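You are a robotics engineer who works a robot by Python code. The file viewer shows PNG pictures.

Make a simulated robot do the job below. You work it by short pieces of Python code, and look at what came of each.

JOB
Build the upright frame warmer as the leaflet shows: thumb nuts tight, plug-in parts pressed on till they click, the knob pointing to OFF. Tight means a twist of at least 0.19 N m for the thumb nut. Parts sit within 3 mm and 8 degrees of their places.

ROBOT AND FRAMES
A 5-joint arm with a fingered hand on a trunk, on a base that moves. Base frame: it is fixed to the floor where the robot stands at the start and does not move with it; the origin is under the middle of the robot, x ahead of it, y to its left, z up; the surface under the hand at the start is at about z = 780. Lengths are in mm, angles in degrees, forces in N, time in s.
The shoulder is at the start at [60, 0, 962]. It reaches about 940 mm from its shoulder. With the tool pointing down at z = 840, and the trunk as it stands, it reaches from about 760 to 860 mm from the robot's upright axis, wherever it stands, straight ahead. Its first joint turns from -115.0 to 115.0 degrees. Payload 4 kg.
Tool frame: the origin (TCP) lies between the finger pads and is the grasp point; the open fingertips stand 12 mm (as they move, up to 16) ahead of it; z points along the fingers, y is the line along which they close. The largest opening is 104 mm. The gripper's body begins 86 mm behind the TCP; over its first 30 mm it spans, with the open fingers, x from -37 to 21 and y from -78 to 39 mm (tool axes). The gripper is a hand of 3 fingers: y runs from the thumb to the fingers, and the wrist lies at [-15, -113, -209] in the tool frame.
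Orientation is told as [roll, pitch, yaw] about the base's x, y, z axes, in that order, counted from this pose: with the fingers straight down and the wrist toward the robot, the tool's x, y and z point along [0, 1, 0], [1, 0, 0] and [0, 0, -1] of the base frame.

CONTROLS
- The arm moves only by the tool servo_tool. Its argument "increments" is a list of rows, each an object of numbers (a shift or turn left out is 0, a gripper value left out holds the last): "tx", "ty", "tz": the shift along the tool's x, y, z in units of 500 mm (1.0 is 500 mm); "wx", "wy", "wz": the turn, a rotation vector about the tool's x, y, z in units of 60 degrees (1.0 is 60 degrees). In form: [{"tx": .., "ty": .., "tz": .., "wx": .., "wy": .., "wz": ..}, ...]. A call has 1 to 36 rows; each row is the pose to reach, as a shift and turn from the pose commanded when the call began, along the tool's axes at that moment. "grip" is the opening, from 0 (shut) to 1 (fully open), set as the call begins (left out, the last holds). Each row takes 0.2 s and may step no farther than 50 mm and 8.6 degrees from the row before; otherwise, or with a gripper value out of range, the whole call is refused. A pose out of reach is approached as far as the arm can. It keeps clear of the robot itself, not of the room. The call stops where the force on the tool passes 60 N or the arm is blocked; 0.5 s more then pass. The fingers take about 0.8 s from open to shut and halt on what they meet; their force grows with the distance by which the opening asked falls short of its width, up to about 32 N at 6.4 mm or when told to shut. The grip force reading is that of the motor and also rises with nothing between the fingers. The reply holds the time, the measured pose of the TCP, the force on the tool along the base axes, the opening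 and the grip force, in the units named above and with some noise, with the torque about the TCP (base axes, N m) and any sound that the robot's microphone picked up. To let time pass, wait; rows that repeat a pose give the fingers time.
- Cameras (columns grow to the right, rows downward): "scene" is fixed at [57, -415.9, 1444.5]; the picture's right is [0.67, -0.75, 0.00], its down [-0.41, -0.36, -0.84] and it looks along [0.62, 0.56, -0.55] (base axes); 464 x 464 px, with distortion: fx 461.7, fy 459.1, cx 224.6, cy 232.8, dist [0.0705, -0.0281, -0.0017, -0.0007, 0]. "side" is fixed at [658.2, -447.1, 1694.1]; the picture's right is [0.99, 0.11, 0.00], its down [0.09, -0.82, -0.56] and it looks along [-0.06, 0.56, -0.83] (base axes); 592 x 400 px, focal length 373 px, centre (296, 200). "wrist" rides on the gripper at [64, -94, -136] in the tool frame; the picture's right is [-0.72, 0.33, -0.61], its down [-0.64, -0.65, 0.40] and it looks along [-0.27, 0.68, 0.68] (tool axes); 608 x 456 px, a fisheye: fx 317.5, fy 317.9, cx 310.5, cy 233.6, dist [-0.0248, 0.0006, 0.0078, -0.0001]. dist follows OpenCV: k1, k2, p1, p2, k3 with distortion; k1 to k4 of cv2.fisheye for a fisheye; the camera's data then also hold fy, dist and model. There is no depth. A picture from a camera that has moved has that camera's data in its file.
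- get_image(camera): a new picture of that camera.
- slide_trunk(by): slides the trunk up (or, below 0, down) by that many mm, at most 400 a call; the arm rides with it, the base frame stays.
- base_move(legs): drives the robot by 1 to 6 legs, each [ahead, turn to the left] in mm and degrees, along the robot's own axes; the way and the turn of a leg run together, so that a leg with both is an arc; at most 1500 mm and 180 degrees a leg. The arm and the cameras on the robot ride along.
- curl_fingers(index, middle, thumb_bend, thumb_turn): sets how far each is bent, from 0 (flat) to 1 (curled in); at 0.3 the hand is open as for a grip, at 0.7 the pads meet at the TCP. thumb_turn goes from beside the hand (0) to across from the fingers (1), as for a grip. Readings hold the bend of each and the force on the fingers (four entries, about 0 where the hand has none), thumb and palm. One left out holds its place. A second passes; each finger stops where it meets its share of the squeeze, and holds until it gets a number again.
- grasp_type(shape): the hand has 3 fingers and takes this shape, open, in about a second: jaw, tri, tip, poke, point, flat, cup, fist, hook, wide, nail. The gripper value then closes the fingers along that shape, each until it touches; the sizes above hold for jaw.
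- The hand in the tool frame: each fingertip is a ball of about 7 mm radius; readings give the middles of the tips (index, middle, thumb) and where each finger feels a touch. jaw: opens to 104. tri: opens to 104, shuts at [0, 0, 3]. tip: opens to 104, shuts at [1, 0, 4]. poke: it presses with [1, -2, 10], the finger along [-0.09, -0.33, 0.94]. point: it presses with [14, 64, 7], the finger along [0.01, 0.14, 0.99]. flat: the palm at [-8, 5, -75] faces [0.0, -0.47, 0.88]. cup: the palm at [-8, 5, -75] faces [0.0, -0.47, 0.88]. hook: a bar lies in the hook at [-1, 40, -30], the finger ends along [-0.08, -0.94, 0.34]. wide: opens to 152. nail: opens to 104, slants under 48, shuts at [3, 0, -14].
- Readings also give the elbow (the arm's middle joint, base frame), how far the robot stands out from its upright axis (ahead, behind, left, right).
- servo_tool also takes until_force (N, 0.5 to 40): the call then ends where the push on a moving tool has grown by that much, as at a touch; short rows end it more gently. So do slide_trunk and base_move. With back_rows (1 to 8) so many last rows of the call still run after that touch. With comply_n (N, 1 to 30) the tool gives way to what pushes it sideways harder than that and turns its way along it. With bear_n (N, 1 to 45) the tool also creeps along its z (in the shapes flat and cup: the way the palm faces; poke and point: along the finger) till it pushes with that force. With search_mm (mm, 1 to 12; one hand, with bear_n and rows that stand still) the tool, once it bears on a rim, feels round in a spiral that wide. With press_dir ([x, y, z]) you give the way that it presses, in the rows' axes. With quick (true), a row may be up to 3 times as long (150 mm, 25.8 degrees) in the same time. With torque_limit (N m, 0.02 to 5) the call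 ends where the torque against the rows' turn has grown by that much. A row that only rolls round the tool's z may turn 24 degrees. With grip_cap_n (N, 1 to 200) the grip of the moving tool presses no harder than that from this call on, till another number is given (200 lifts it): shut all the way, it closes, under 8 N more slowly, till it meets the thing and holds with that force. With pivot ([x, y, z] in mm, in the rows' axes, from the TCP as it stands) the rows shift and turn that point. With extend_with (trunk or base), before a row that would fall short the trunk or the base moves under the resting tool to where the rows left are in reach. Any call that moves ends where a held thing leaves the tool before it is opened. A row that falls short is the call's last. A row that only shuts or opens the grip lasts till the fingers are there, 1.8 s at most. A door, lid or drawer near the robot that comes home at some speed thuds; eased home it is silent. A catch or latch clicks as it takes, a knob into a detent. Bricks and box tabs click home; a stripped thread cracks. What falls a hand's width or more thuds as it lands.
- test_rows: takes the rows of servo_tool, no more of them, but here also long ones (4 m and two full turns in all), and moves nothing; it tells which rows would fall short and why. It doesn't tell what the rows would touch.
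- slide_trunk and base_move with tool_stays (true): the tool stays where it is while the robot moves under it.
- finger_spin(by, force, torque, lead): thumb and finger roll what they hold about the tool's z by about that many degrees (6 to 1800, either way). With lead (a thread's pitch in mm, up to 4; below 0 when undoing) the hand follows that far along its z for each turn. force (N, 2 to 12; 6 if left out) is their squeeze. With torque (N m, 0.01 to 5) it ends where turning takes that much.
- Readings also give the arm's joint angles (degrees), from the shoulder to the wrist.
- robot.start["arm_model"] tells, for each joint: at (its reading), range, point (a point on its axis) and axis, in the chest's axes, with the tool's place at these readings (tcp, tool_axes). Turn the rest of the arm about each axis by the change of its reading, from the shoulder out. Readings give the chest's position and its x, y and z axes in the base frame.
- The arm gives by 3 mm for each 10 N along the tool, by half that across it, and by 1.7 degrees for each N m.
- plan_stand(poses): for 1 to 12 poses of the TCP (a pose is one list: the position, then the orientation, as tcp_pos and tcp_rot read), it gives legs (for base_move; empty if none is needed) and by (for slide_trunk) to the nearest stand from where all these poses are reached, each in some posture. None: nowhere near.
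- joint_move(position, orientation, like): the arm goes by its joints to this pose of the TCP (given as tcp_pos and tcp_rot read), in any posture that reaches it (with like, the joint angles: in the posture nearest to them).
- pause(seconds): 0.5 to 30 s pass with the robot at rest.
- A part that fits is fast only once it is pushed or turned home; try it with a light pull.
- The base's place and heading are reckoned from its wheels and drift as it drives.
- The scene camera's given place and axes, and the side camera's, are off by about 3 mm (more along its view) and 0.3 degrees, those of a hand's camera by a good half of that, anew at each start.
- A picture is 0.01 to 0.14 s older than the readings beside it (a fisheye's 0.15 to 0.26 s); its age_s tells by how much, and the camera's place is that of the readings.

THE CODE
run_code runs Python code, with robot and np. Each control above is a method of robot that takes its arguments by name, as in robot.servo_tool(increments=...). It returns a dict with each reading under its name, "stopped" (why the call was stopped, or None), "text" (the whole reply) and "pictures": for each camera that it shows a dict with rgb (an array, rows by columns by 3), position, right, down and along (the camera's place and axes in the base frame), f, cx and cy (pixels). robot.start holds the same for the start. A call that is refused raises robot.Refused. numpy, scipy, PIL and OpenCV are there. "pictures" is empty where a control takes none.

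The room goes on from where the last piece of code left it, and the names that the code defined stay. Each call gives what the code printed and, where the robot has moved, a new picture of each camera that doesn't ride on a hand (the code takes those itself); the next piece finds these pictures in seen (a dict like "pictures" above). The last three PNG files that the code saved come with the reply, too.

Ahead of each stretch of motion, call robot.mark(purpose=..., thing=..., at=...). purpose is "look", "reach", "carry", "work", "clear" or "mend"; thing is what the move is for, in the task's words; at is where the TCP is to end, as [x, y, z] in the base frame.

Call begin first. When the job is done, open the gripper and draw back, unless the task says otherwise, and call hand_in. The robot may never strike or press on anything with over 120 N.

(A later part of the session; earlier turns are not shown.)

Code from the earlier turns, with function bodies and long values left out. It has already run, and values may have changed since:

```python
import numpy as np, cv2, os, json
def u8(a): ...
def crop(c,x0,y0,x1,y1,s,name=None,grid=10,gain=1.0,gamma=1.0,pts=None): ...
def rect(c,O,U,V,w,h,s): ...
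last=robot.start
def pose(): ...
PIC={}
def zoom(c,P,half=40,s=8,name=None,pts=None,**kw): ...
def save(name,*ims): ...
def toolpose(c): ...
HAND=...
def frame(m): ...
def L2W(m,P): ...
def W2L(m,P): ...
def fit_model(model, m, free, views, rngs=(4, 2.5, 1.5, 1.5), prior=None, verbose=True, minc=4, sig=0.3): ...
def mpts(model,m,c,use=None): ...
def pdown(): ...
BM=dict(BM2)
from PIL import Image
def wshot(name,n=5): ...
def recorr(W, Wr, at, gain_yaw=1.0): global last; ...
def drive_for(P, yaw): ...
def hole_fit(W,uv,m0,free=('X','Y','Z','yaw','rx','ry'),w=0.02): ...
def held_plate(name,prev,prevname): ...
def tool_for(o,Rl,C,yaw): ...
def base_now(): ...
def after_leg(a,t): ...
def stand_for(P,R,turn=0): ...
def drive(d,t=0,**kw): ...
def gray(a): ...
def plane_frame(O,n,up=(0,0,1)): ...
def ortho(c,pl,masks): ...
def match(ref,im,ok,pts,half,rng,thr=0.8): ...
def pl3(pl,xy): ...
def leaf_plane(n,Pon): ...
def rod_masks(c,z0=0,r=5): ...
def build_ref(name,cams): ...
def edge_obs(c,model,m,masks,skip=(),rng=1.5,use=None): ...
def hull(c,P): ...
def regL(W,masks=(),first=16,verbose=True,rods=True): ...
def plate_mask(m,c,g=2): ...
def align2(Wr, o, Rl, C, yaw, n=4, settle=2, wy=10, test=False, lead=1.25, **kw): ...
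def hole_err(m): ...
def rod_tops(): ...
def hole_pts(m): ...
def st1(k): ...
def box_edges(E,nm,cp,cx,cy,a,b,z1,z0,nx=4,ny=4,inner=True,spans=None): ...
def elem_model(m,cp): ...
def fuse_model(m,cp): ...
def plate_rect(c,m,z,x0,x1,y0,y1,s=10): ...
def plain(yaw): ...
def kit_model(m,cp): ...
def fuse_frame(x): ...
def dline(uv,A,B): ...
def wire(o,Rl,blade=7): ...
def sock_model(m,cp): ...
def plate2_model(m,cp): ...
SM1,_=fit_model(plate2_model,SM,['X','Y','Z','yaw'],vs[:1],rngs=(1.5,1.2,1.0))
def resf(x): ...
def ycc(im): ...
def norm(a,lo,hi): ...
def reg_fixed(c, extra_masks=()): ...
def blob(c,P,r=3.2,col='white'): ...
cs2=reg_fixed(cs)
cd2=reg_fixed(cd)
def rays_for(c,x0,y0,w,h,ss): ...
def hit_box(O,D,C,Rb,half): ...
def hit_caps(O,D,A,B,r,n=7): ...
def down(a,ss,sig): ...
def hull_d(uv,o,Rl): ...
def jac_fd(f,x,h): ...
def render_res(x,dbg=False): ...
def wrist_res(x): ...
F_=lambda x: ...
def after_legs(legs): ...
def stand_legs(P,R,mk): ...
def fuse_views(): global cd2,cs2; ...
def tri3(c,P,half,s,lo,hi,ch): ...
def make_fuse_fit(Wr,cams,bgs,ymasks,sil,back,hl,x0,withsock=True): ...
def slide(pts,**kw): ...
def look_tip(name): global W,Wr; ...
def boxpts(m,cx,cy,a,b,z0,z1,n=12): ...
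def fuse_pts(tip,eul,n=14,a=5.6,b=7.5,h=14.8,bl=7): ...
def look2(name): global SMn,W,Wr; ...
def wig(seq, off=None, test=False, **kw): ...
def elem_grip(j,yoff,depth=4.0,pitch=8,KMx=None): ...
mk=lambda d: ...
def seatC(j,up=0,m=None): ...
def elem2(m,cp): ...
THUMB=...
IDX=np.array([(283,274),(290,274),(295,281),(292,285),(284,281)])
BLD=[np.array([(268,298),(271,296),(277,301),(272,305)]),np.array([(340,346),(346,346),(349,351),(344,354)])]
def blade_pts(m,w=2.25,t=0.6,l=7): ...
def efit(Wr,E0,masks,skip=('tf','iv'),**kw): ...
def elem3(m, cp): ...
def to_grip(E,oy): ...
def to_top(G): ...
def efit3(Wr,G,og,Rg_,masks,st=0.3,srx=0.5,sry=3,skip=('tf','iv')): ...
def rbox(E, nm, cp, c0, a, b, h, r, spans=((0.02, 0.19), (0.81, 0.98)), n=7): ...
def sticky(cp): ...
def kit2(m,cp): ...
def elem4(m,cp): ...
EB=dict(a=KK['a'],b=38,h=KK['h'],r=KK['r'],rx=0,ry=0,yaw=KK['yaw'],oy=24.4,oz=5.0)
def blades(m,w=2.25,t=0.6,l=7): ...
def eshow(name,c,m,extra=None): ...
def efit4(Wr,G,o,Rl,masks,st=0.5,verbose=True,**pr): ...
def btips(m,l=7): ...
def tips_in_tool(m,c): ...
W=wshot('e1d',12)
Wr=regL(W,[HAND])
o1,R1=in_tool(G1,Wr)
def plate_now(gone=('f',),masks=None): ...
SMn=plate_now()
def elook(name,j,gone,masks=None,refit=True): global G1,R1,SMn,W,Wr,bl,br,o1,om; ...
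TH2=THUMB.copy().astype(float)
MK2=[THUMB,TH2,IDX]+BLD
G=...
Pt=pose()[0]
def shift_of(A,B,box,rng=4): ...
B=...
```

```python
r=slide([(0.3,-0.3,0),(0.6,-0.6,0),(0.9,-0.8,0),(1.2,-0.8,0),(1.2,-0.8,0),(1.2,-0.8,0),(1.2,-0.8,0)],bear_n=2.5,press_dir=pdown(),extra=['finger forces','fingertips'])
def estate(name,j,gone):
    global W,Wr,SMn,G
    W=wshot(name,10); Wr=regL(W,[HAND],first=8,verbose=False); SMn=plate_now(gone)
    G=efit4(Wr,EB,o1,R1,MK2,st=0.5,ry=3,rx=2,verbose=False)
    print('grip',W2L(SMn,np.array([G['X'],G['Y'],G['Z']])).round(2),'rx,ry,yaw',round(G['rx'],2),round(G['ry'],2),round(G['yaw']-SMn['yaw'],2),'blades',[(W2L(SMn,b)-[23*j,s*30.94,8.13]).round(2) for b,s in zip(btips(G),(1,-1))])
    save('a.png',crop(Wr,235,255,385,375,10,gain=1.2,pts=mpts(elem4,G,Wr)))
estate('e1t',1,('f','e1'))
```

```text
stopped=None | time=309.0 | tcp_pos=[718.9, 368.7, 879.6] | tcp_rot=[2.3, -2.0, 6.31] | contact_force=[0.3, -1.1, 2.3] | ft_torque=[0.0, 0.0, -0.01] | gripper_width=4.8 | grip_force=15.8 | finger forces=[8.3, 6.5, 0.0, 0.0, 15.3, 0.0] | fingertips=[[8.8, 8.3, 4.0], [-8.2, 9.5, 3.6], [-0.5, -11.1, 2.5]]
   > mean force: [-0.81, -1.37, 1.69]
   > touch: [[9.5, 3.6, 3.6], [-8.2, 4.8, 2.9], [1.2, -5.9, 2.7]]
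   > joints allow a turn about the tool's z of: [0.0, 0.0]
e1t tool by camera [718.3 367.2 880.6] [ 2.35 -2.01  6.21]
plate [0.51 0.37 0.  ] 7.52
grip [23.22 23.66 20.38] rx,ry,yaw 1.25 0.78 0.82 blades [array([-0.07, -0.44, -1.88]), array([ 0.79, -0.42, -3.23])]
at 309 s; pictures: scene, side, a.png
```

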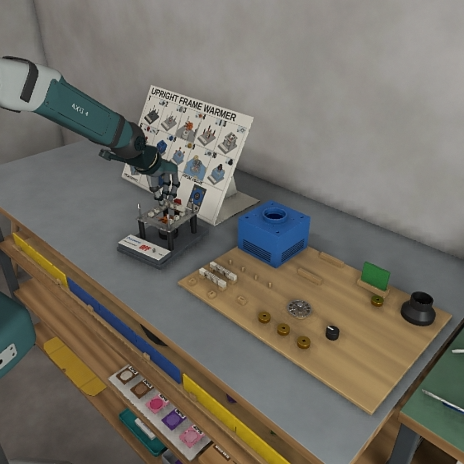

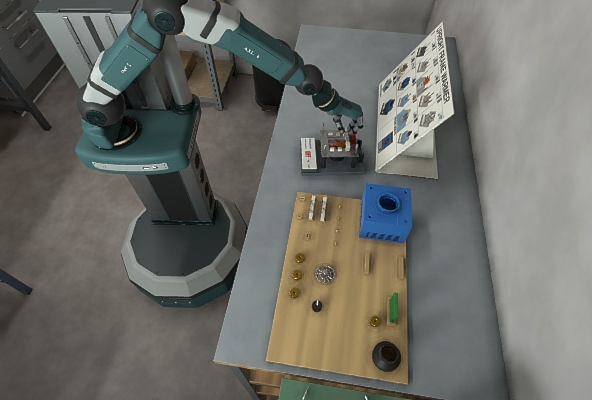

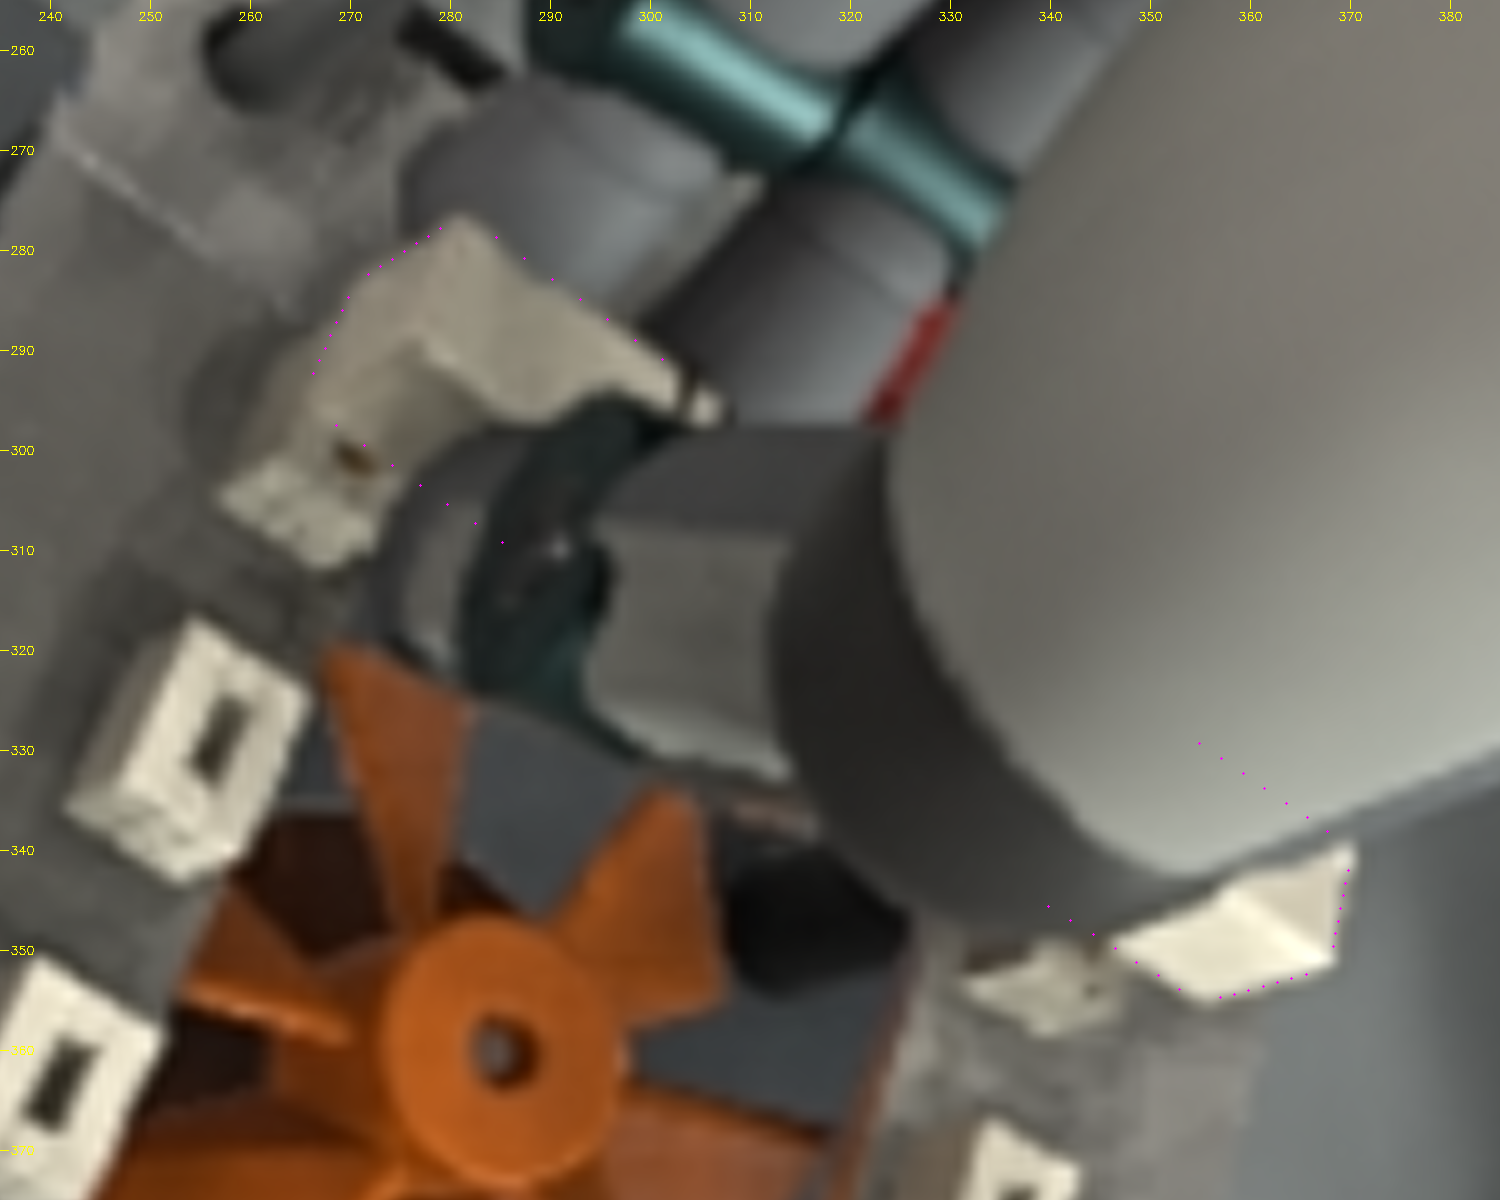

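```python
r=slide([(0.1,-0.4,0),(0.2,-0.8,0)]+[(0.2,-0.8,0)]*5,bear_n=7,press_dir=pdown(),extra=['finger forces','fingertips'])
estate('e1u',1,('f','e1'))
print({n:shift_of(PIC['e1p'],W,b) for n,b in B.items()})
```

```text
stopped=None | time=310.6 | tcp_pos=[719.9, 366.9, 878.2] | tcp_rot=[2.3, -2.2, 6.21] | contact_force=[-0.8, -0.7, 8.1] | ft_torque=[-0.01, 0.04, -0.01] | gripper_width=4.9 | grip_force=16.2 | finger forces=[8.8, 6.4, 0.0, 0.0, 16.9, 0.0] | fingertips=[[8.8, 8.3, 4.0], [-8.2, 9.5, 3.6], [-0.5, -11.1, 2.5]]
   > mean force: [-0.69, -1.07, 6.31]
   > touch: [[9.5, 3.6, 4.0], [-7.6, 5.2, 3.4], [0.9, -6.0, 2.8]]
   > joints allow a turn about the tool's z of: [0.0, 0.0]
e1u tool by camera [719.3 367.2 877.7] [ 2.42 -2.21  6.31]
plate [0.58 0.4  0.  ] 7.56
grip [23.53 23.36 19.99] rx,ry,yaw 1.75 1.39 0.61 blades [array([ 0.12, -0.61, -2.21]), array([ 0.73, -0.58, -4.1 ])]
{'idx_dip': (-1.25, -0.375), 'idx_pip': (-0.75, -0.75), 'mid_dip': (-1.5, 0.125), 'thumb': (-0.875, 1.0), 'thumbbase': (-0.625, 1.25), 'palm': (0.25, -0.25)}
at 311 s; pictures: scene, side, a.png
```

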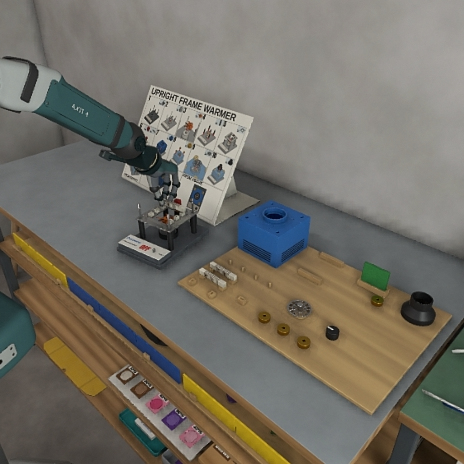

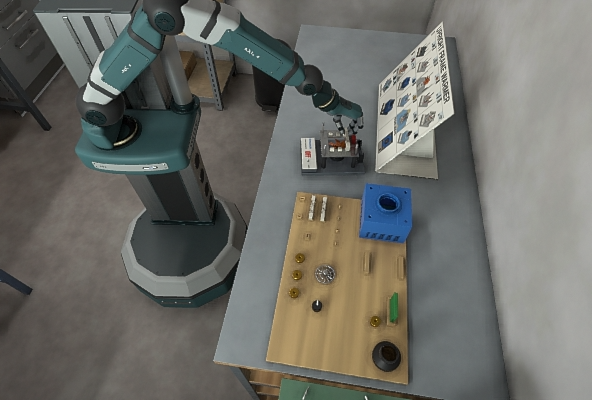

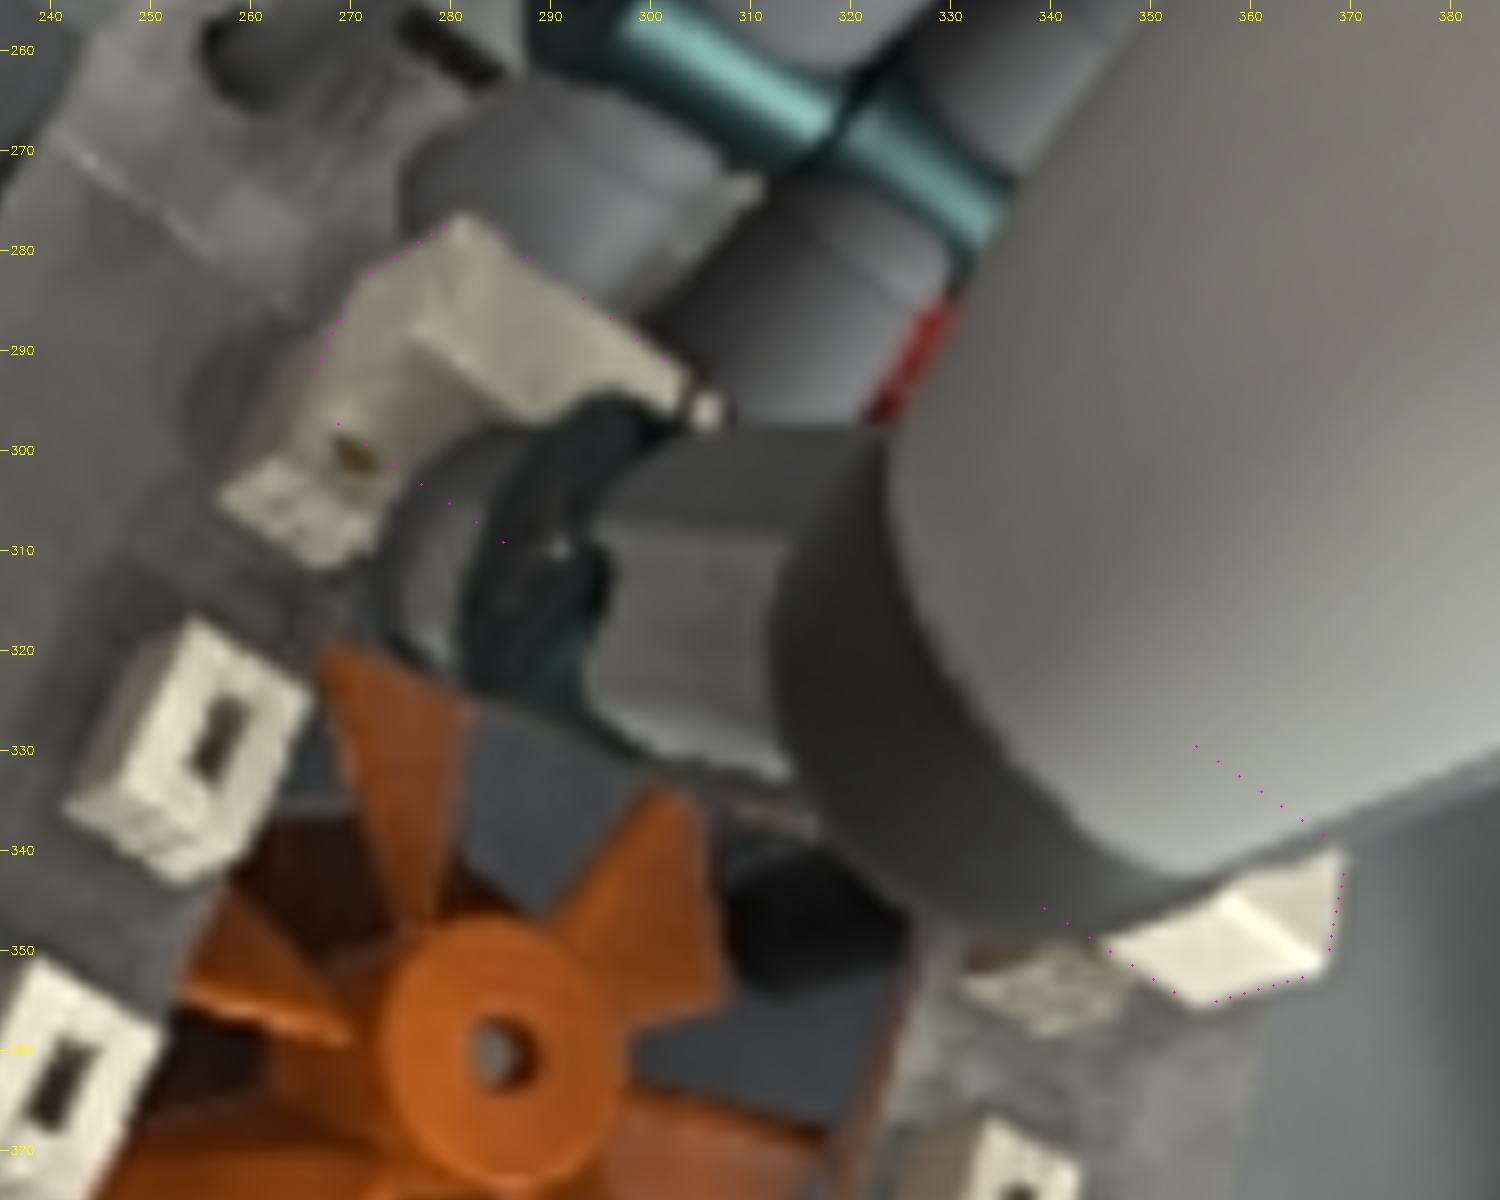

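```python
ims=[]
for k in ('e1p','e1q','e1r','e1s','e1t','e1u'):
    c=regL(PIC[k],[HAND],first=8,verbose=False)
    S_,_=fit_model(plate2_model,dict(SM1,gone=('f','e1')),['X','Y','yaw'],[dict(cam=c,use=['w'],masks=[HAND])],rngs=(2.5,1.5,1.5),verbose=False)
    # view rectified on the plane of the socket tops: x up, y to the left
    O=L2W(S_,np.array([23+5,30.94+6,8.13])); _,Rz=frame(S_)
    im=u8(np.clip(rect(c,O,-Rz[:,1],-Rz[:,0],12,13,50)*1.7,0,255)).copy()
    cv2.rectangle(im,(int((6-1.15)*50),int((5-2.6)*50)),(int((6+1.15)*50),int((5+2.6)*50)),(0,255,255),1)
    cv2.rectangle(im,(int((6-4.23)*50),int((5-5.67)*50)),(int((6+4.23)*50),int((5+5.67)*50)),(255,0,255),1)
    cv2.putText(im,k,(10,30),0,1,(255,255,0),2); ims.append(im)
Image.fromarray(np.vstack([np.hstack(ims[:3]),np.hstack(ims[3:])])).save('a.png')
print(W2L(S_,c['position'])-[23,30.94,8.13])
```

```text
[-99.11853867  53.73211696 154.43889723]
at 311 s; pictures: a.png
```

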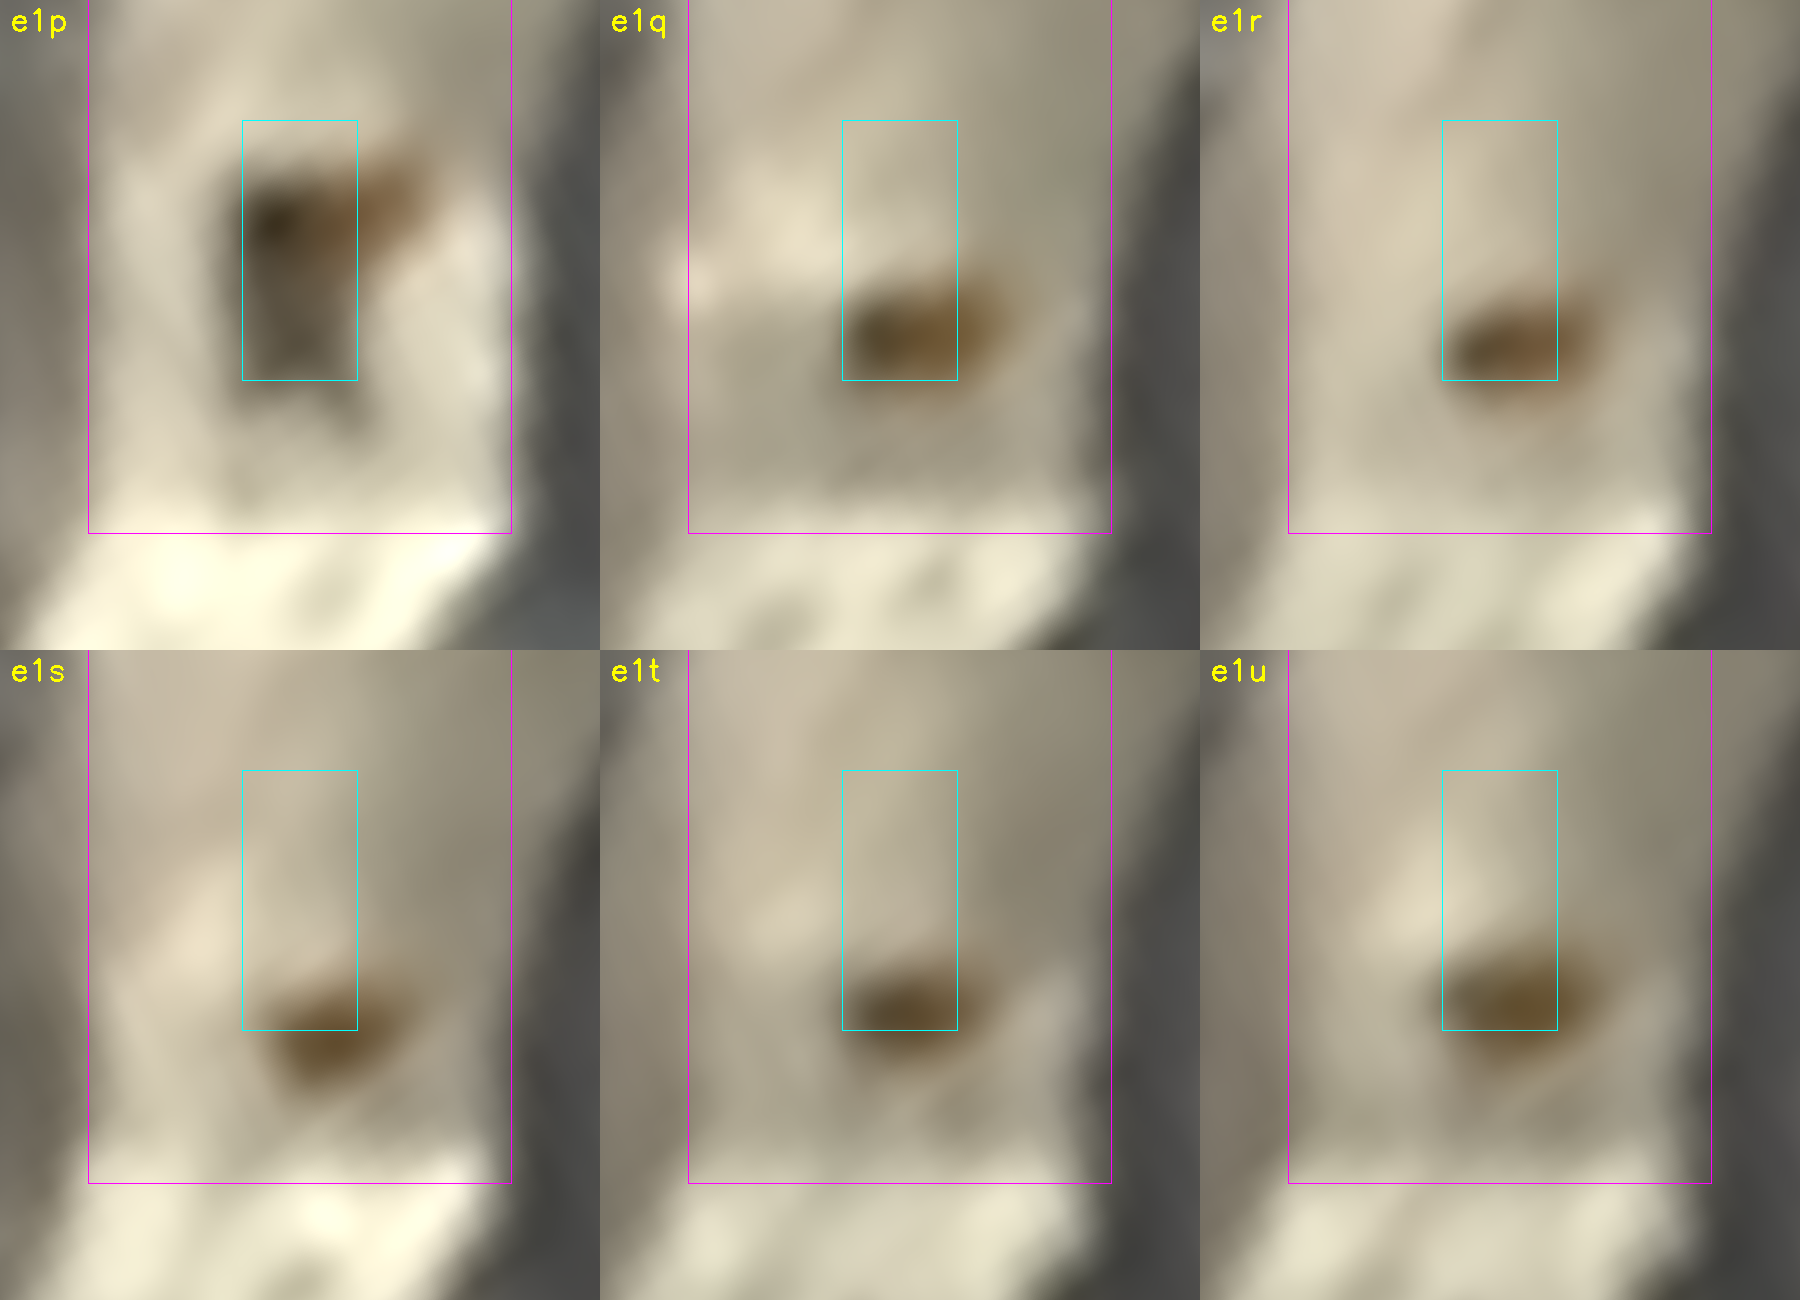

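```python
def slotview(j,name='b.png',sides=(1,-1)):
    ims=[]
    for s in sides:
        O=L2W(SMn,np.array([23*j+7,s*30.94+7,8.13])); _,Rz=frame(SMn)
        im=u8(np.clip(rect(Wr,O,-Rz[:,1],-Rz[:,0],14,15,50)*1.4,0,255)).copy()
        cv2.rectangle(im,(int((7-1.15)*50),int((7-2.6)*50)),(int((7+1.15)*50),int((7+2.6)*50)),(0,255,255),1)
        cv2.rectangle(im,(int((7-4.23)*50),int((7-5.67)*50)),(int((7+4.23)*50),int((7+5.67)*50)),(255,0,255),1); ims.append(im)
    save(name,*ims)
r=slide([(0.1,0,1.6),(0.4,0,2.8),(0.9,0.1,3.0),(1.0,0.1,3.0),(1.0,0.1,3.0),(1.0,0.1,3.0)],extra=['finger forces'])
estate('e1v',1,('f','e1')); slotview(1)
```

```text
stopped=None | time=311.9 | tcp_pos=[721.0, 368.9, 879.6] | tcp_rot=[2.3, -2.1, 6.11] | contact_force=[-1.1, -0.4, 2.8] | ft_torque=[0.01, 0.0, 0.0] | gripper_width=4.8 | grip_force=15.7 | finger forces=[8.8, 6.3, 0.1, 0.0, 15.9, 0.1]
   > mean force: [-0.76, -0.25, 2.72]
   > touch: [[9.2, 4.6, 3.8], [-8.0, 4.5, 2.6], [1.6, -5.6, 2.9]]
   > joints allow a turn about the tool's z of: [0.0, 0.0]
e1v tool by camera [720.2 367.9 879.2] [ 2.36 -1.93  6.31]
plate [1.14 0.53 0.  ] 7.44
grip [23.54 23.27 20.07] rx,ry,yaw 2.32 0.81 0.5 blades [array([ 0.28, -0.56, -2.06]), array([ 0.79, -0.51, -4.57])]
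at 312 s; pictures: scene, side, a.png, b.png
```

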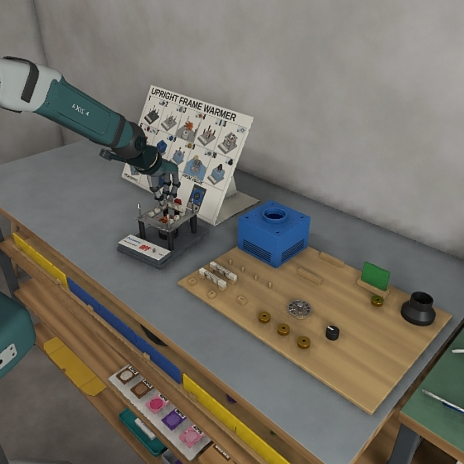

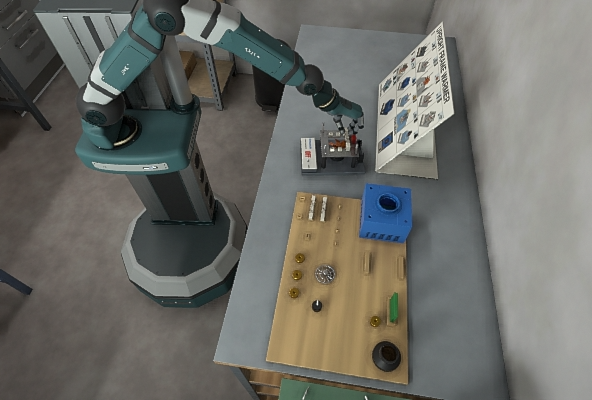

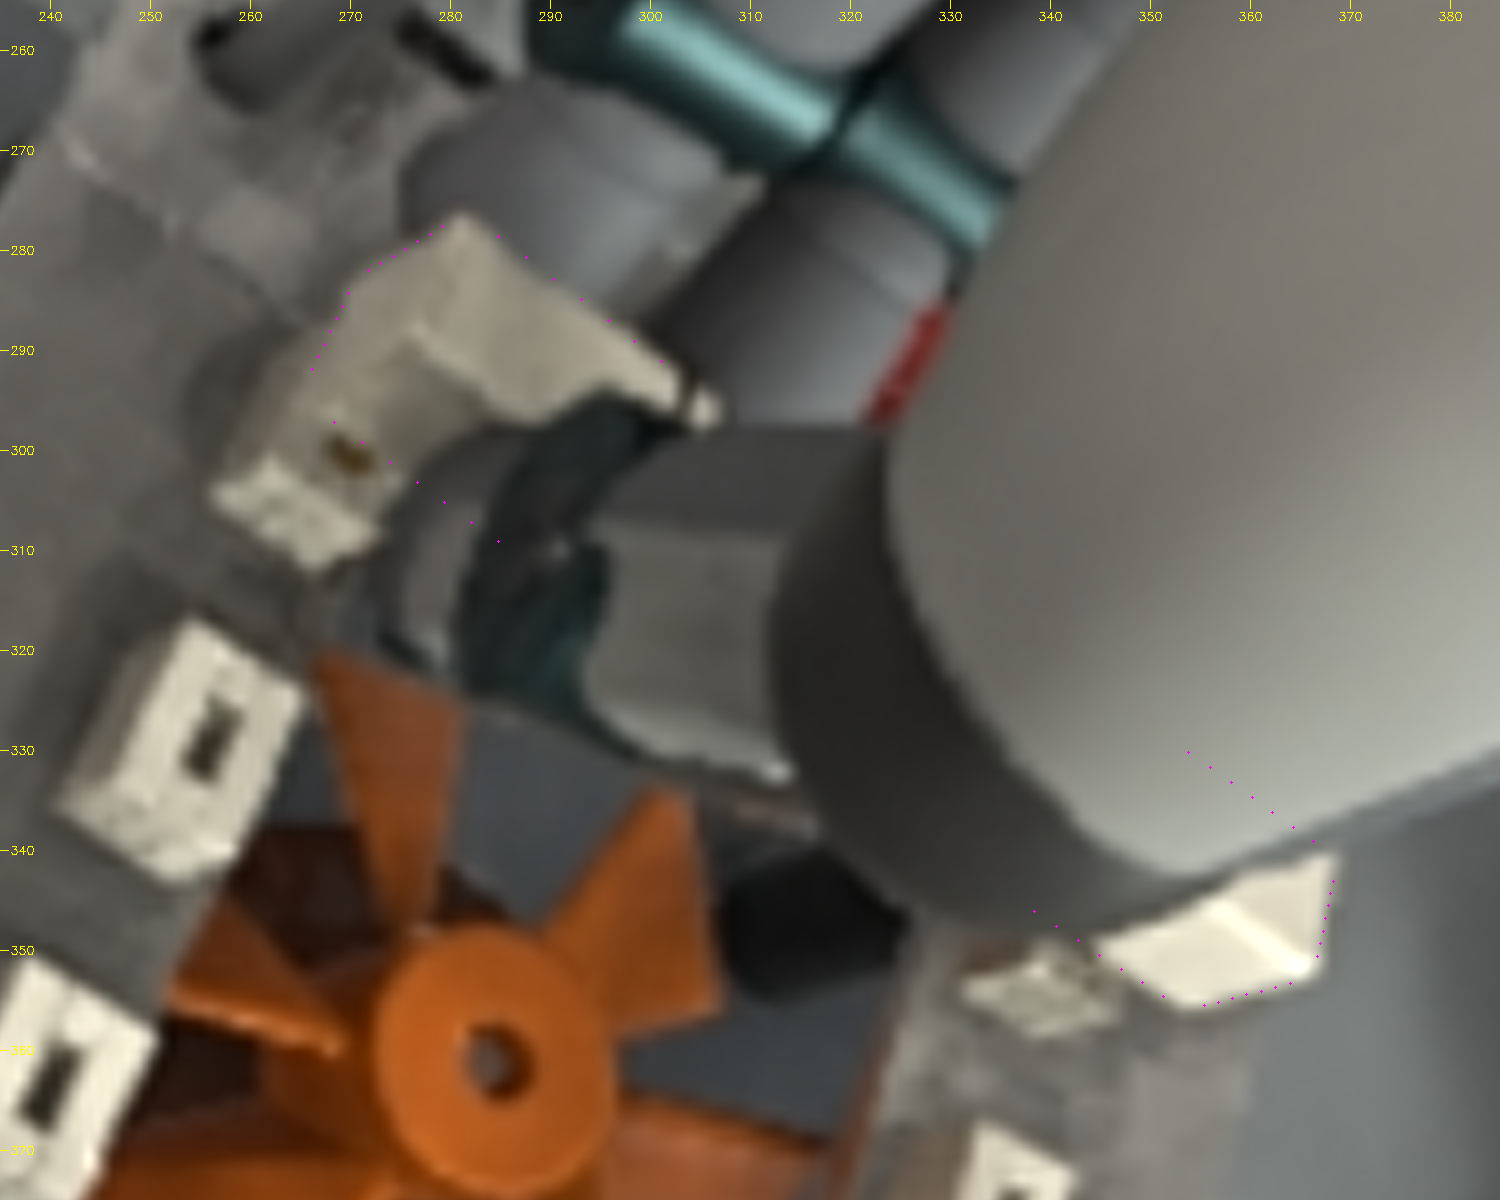

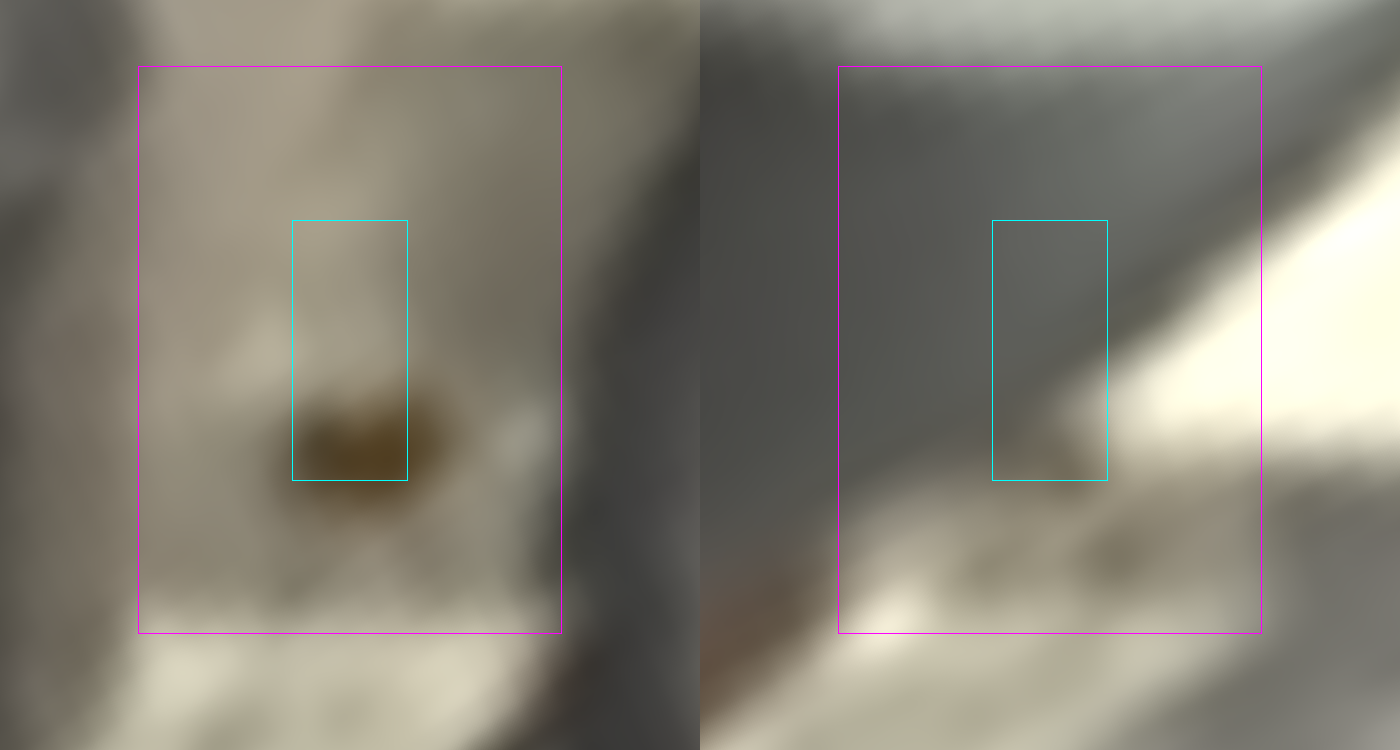

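```python
r=slide([(0,0,1.2),(0.2,0,2.1),(0.5,0,2.2),(0.5,0,2.2),(0.5,0,2.2)],extra=['finger forces'])
estate('e1w',1,('f','e1')); slotview(1)
```

```text
stopped=None | time=313.0 | tcp_pos=[722.4, 368.4, 879.4] | tcp_rot=[2.3, -2.1, 6.11] | contact_force=[-0.5, -0.8, -0.8] | ft_torque=[0.05, 0.02, -0.02] | gripper_width=4.7 | grip_force=16.0 | finger forces=[9.0, 5.5, 0.0, 0.0, 15.2, 0.0]
   > mean force: [-0.56, -0.45, -0.06]
   > touch: [[7.9, 3.6, 3.8], [-7.8, 4.5, 3.1], [1.1, -5.9, 2.1]]
   > joints allow a turn about the tool's z of: [0.0, 0.0]
e1w tool by camera [720.9 367.3 881.2] [ 2.34 -1.97  6.29]
plate [1.12 0.44 0.  ] 7.41
grip [24.7  23.29 20.9 ] rx,ry,yaw 0.11 -0.14 -0.74 blades [array([ 1.82, -1.08, -1.49]), array([ 1.03, -1.08, -1.61])]
at 313 s; pictures: scene, side, a.png, b.png
```

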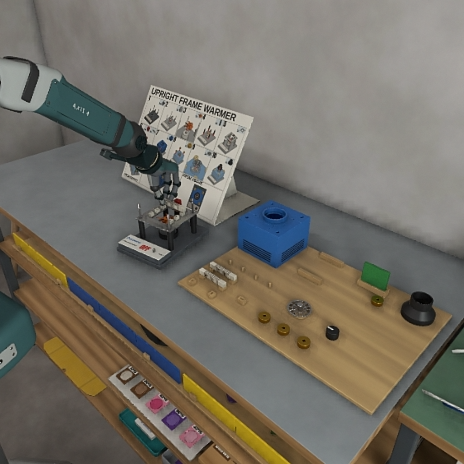

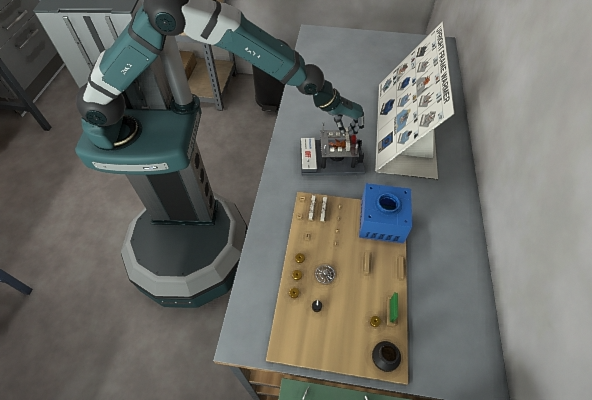

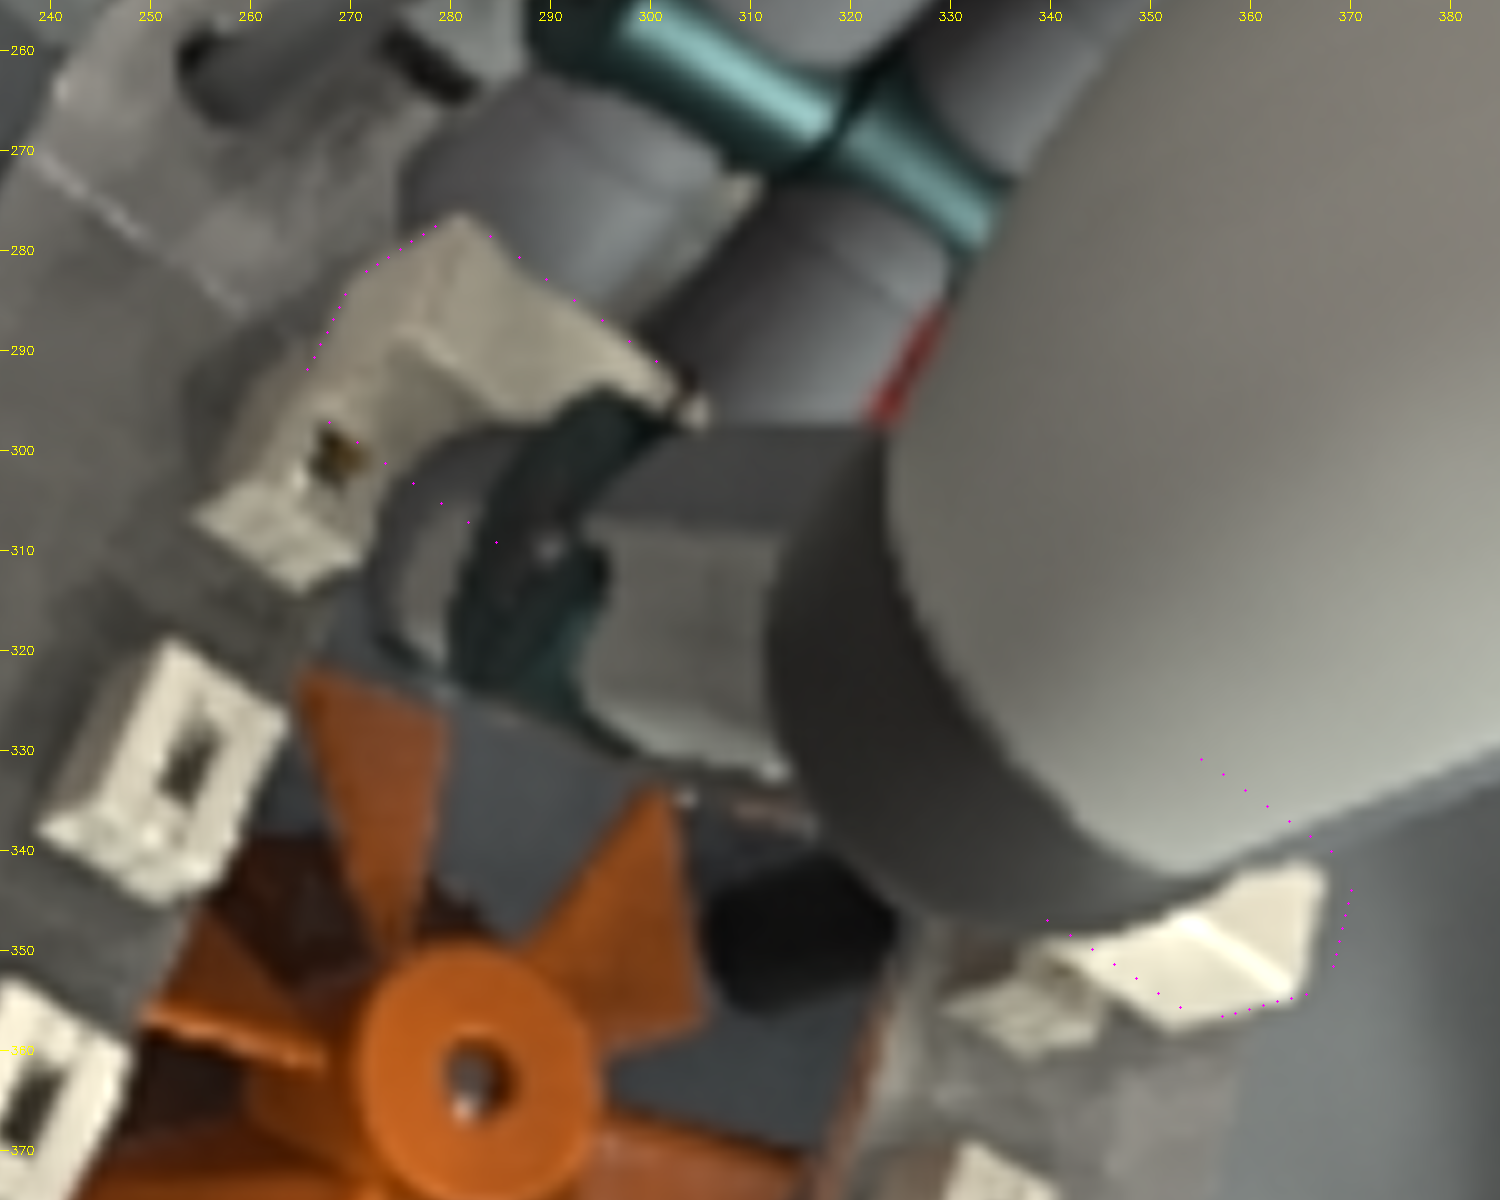

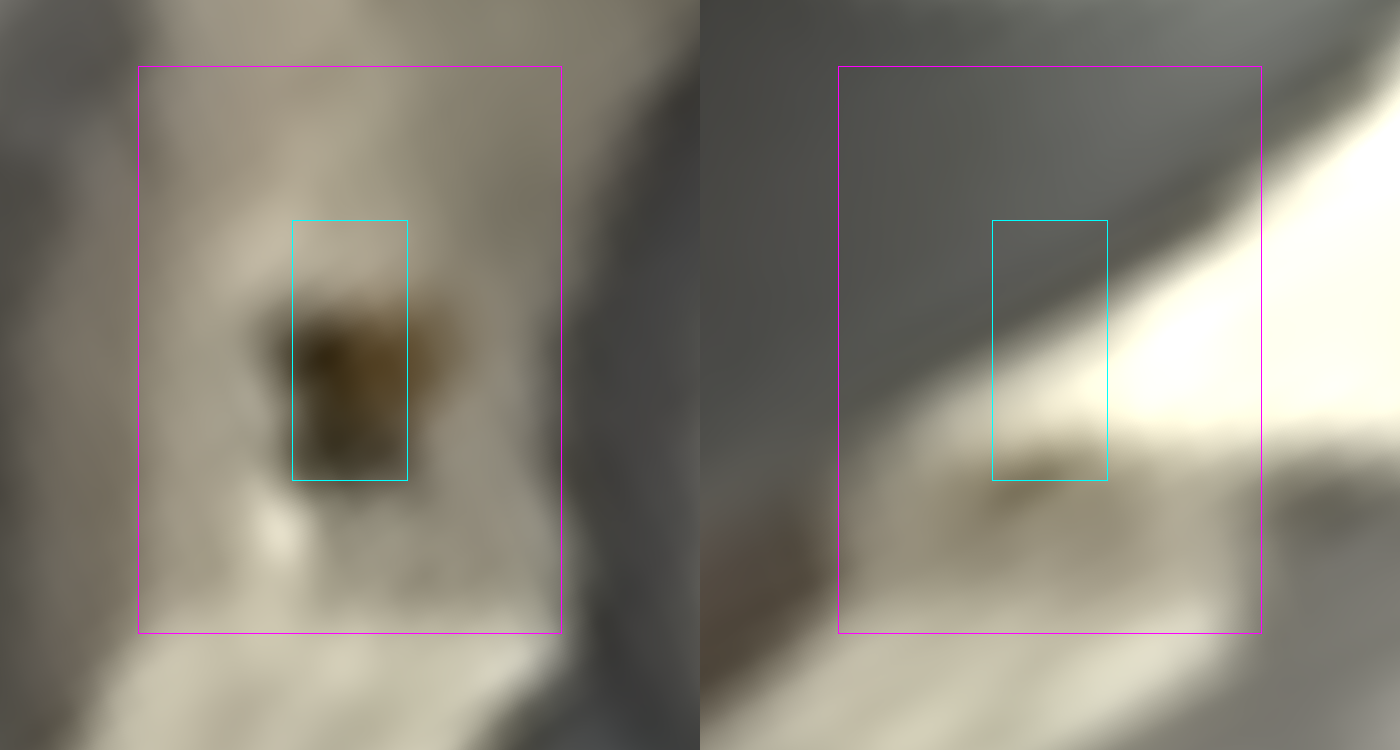

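```python
r=slide([(-0.3,0,-0.4),(-0.45,0,-1.0)]+[(-0.45,0,-z) for z in np.arange(2,11.1,1.0)],until_force=5,extra=['finger forces'])
W=wshot('e1x',10); Wr=regL(W,[HAND],first=8,verbose=False); SMn=plate_now(('f','e1')); print(W2L(SMn,toolpose(Wr)[0]))
save('a.png',crop(Wr,235,255,385,375,10,gain=1.2)); slotview(1)
```

```text
stopped=stopped in row 12: the force on the tool changed by as much as was asked; the commanded pose now lies on the row's line, as far along as the tool got | time=316.1 | tcp_pos=[722.4, 368.0, 872.5] | tcp_rot=[2.3, -2.1, 6.41] | contact_force=[-0.5, -0.4, 1.2] | ft_torque=[-0.03, -0.01, 0.0] | gripper_width=4.9 | grip_force=16.3 | finger forces=[8.1, 7.2, 0.0, 0.0, 15.1, 0.0]
   > touch: [[8.9, 4.3, 3.8], [-9.1, 4.3, 3.3], [1.3, -5.5, 3.4]]
   > joints allow a turn about the tool's z of: [0.0, 0.0]
   > heard: snap
   > stopped in row 12: the force on the tool changed by as much as was asked; the commanded pose now lies on the row's line, as far along as the tool got
e1x tool by camera [721.  367.8 874. ] [ 2.32 -2.03  6.32]
plate [ 0.63 -0.54  0.  ] 6.95
[25.71489633 23.75167187 18.63178696]
at 316 s; pictures: scene, side, a.png, b.png
```

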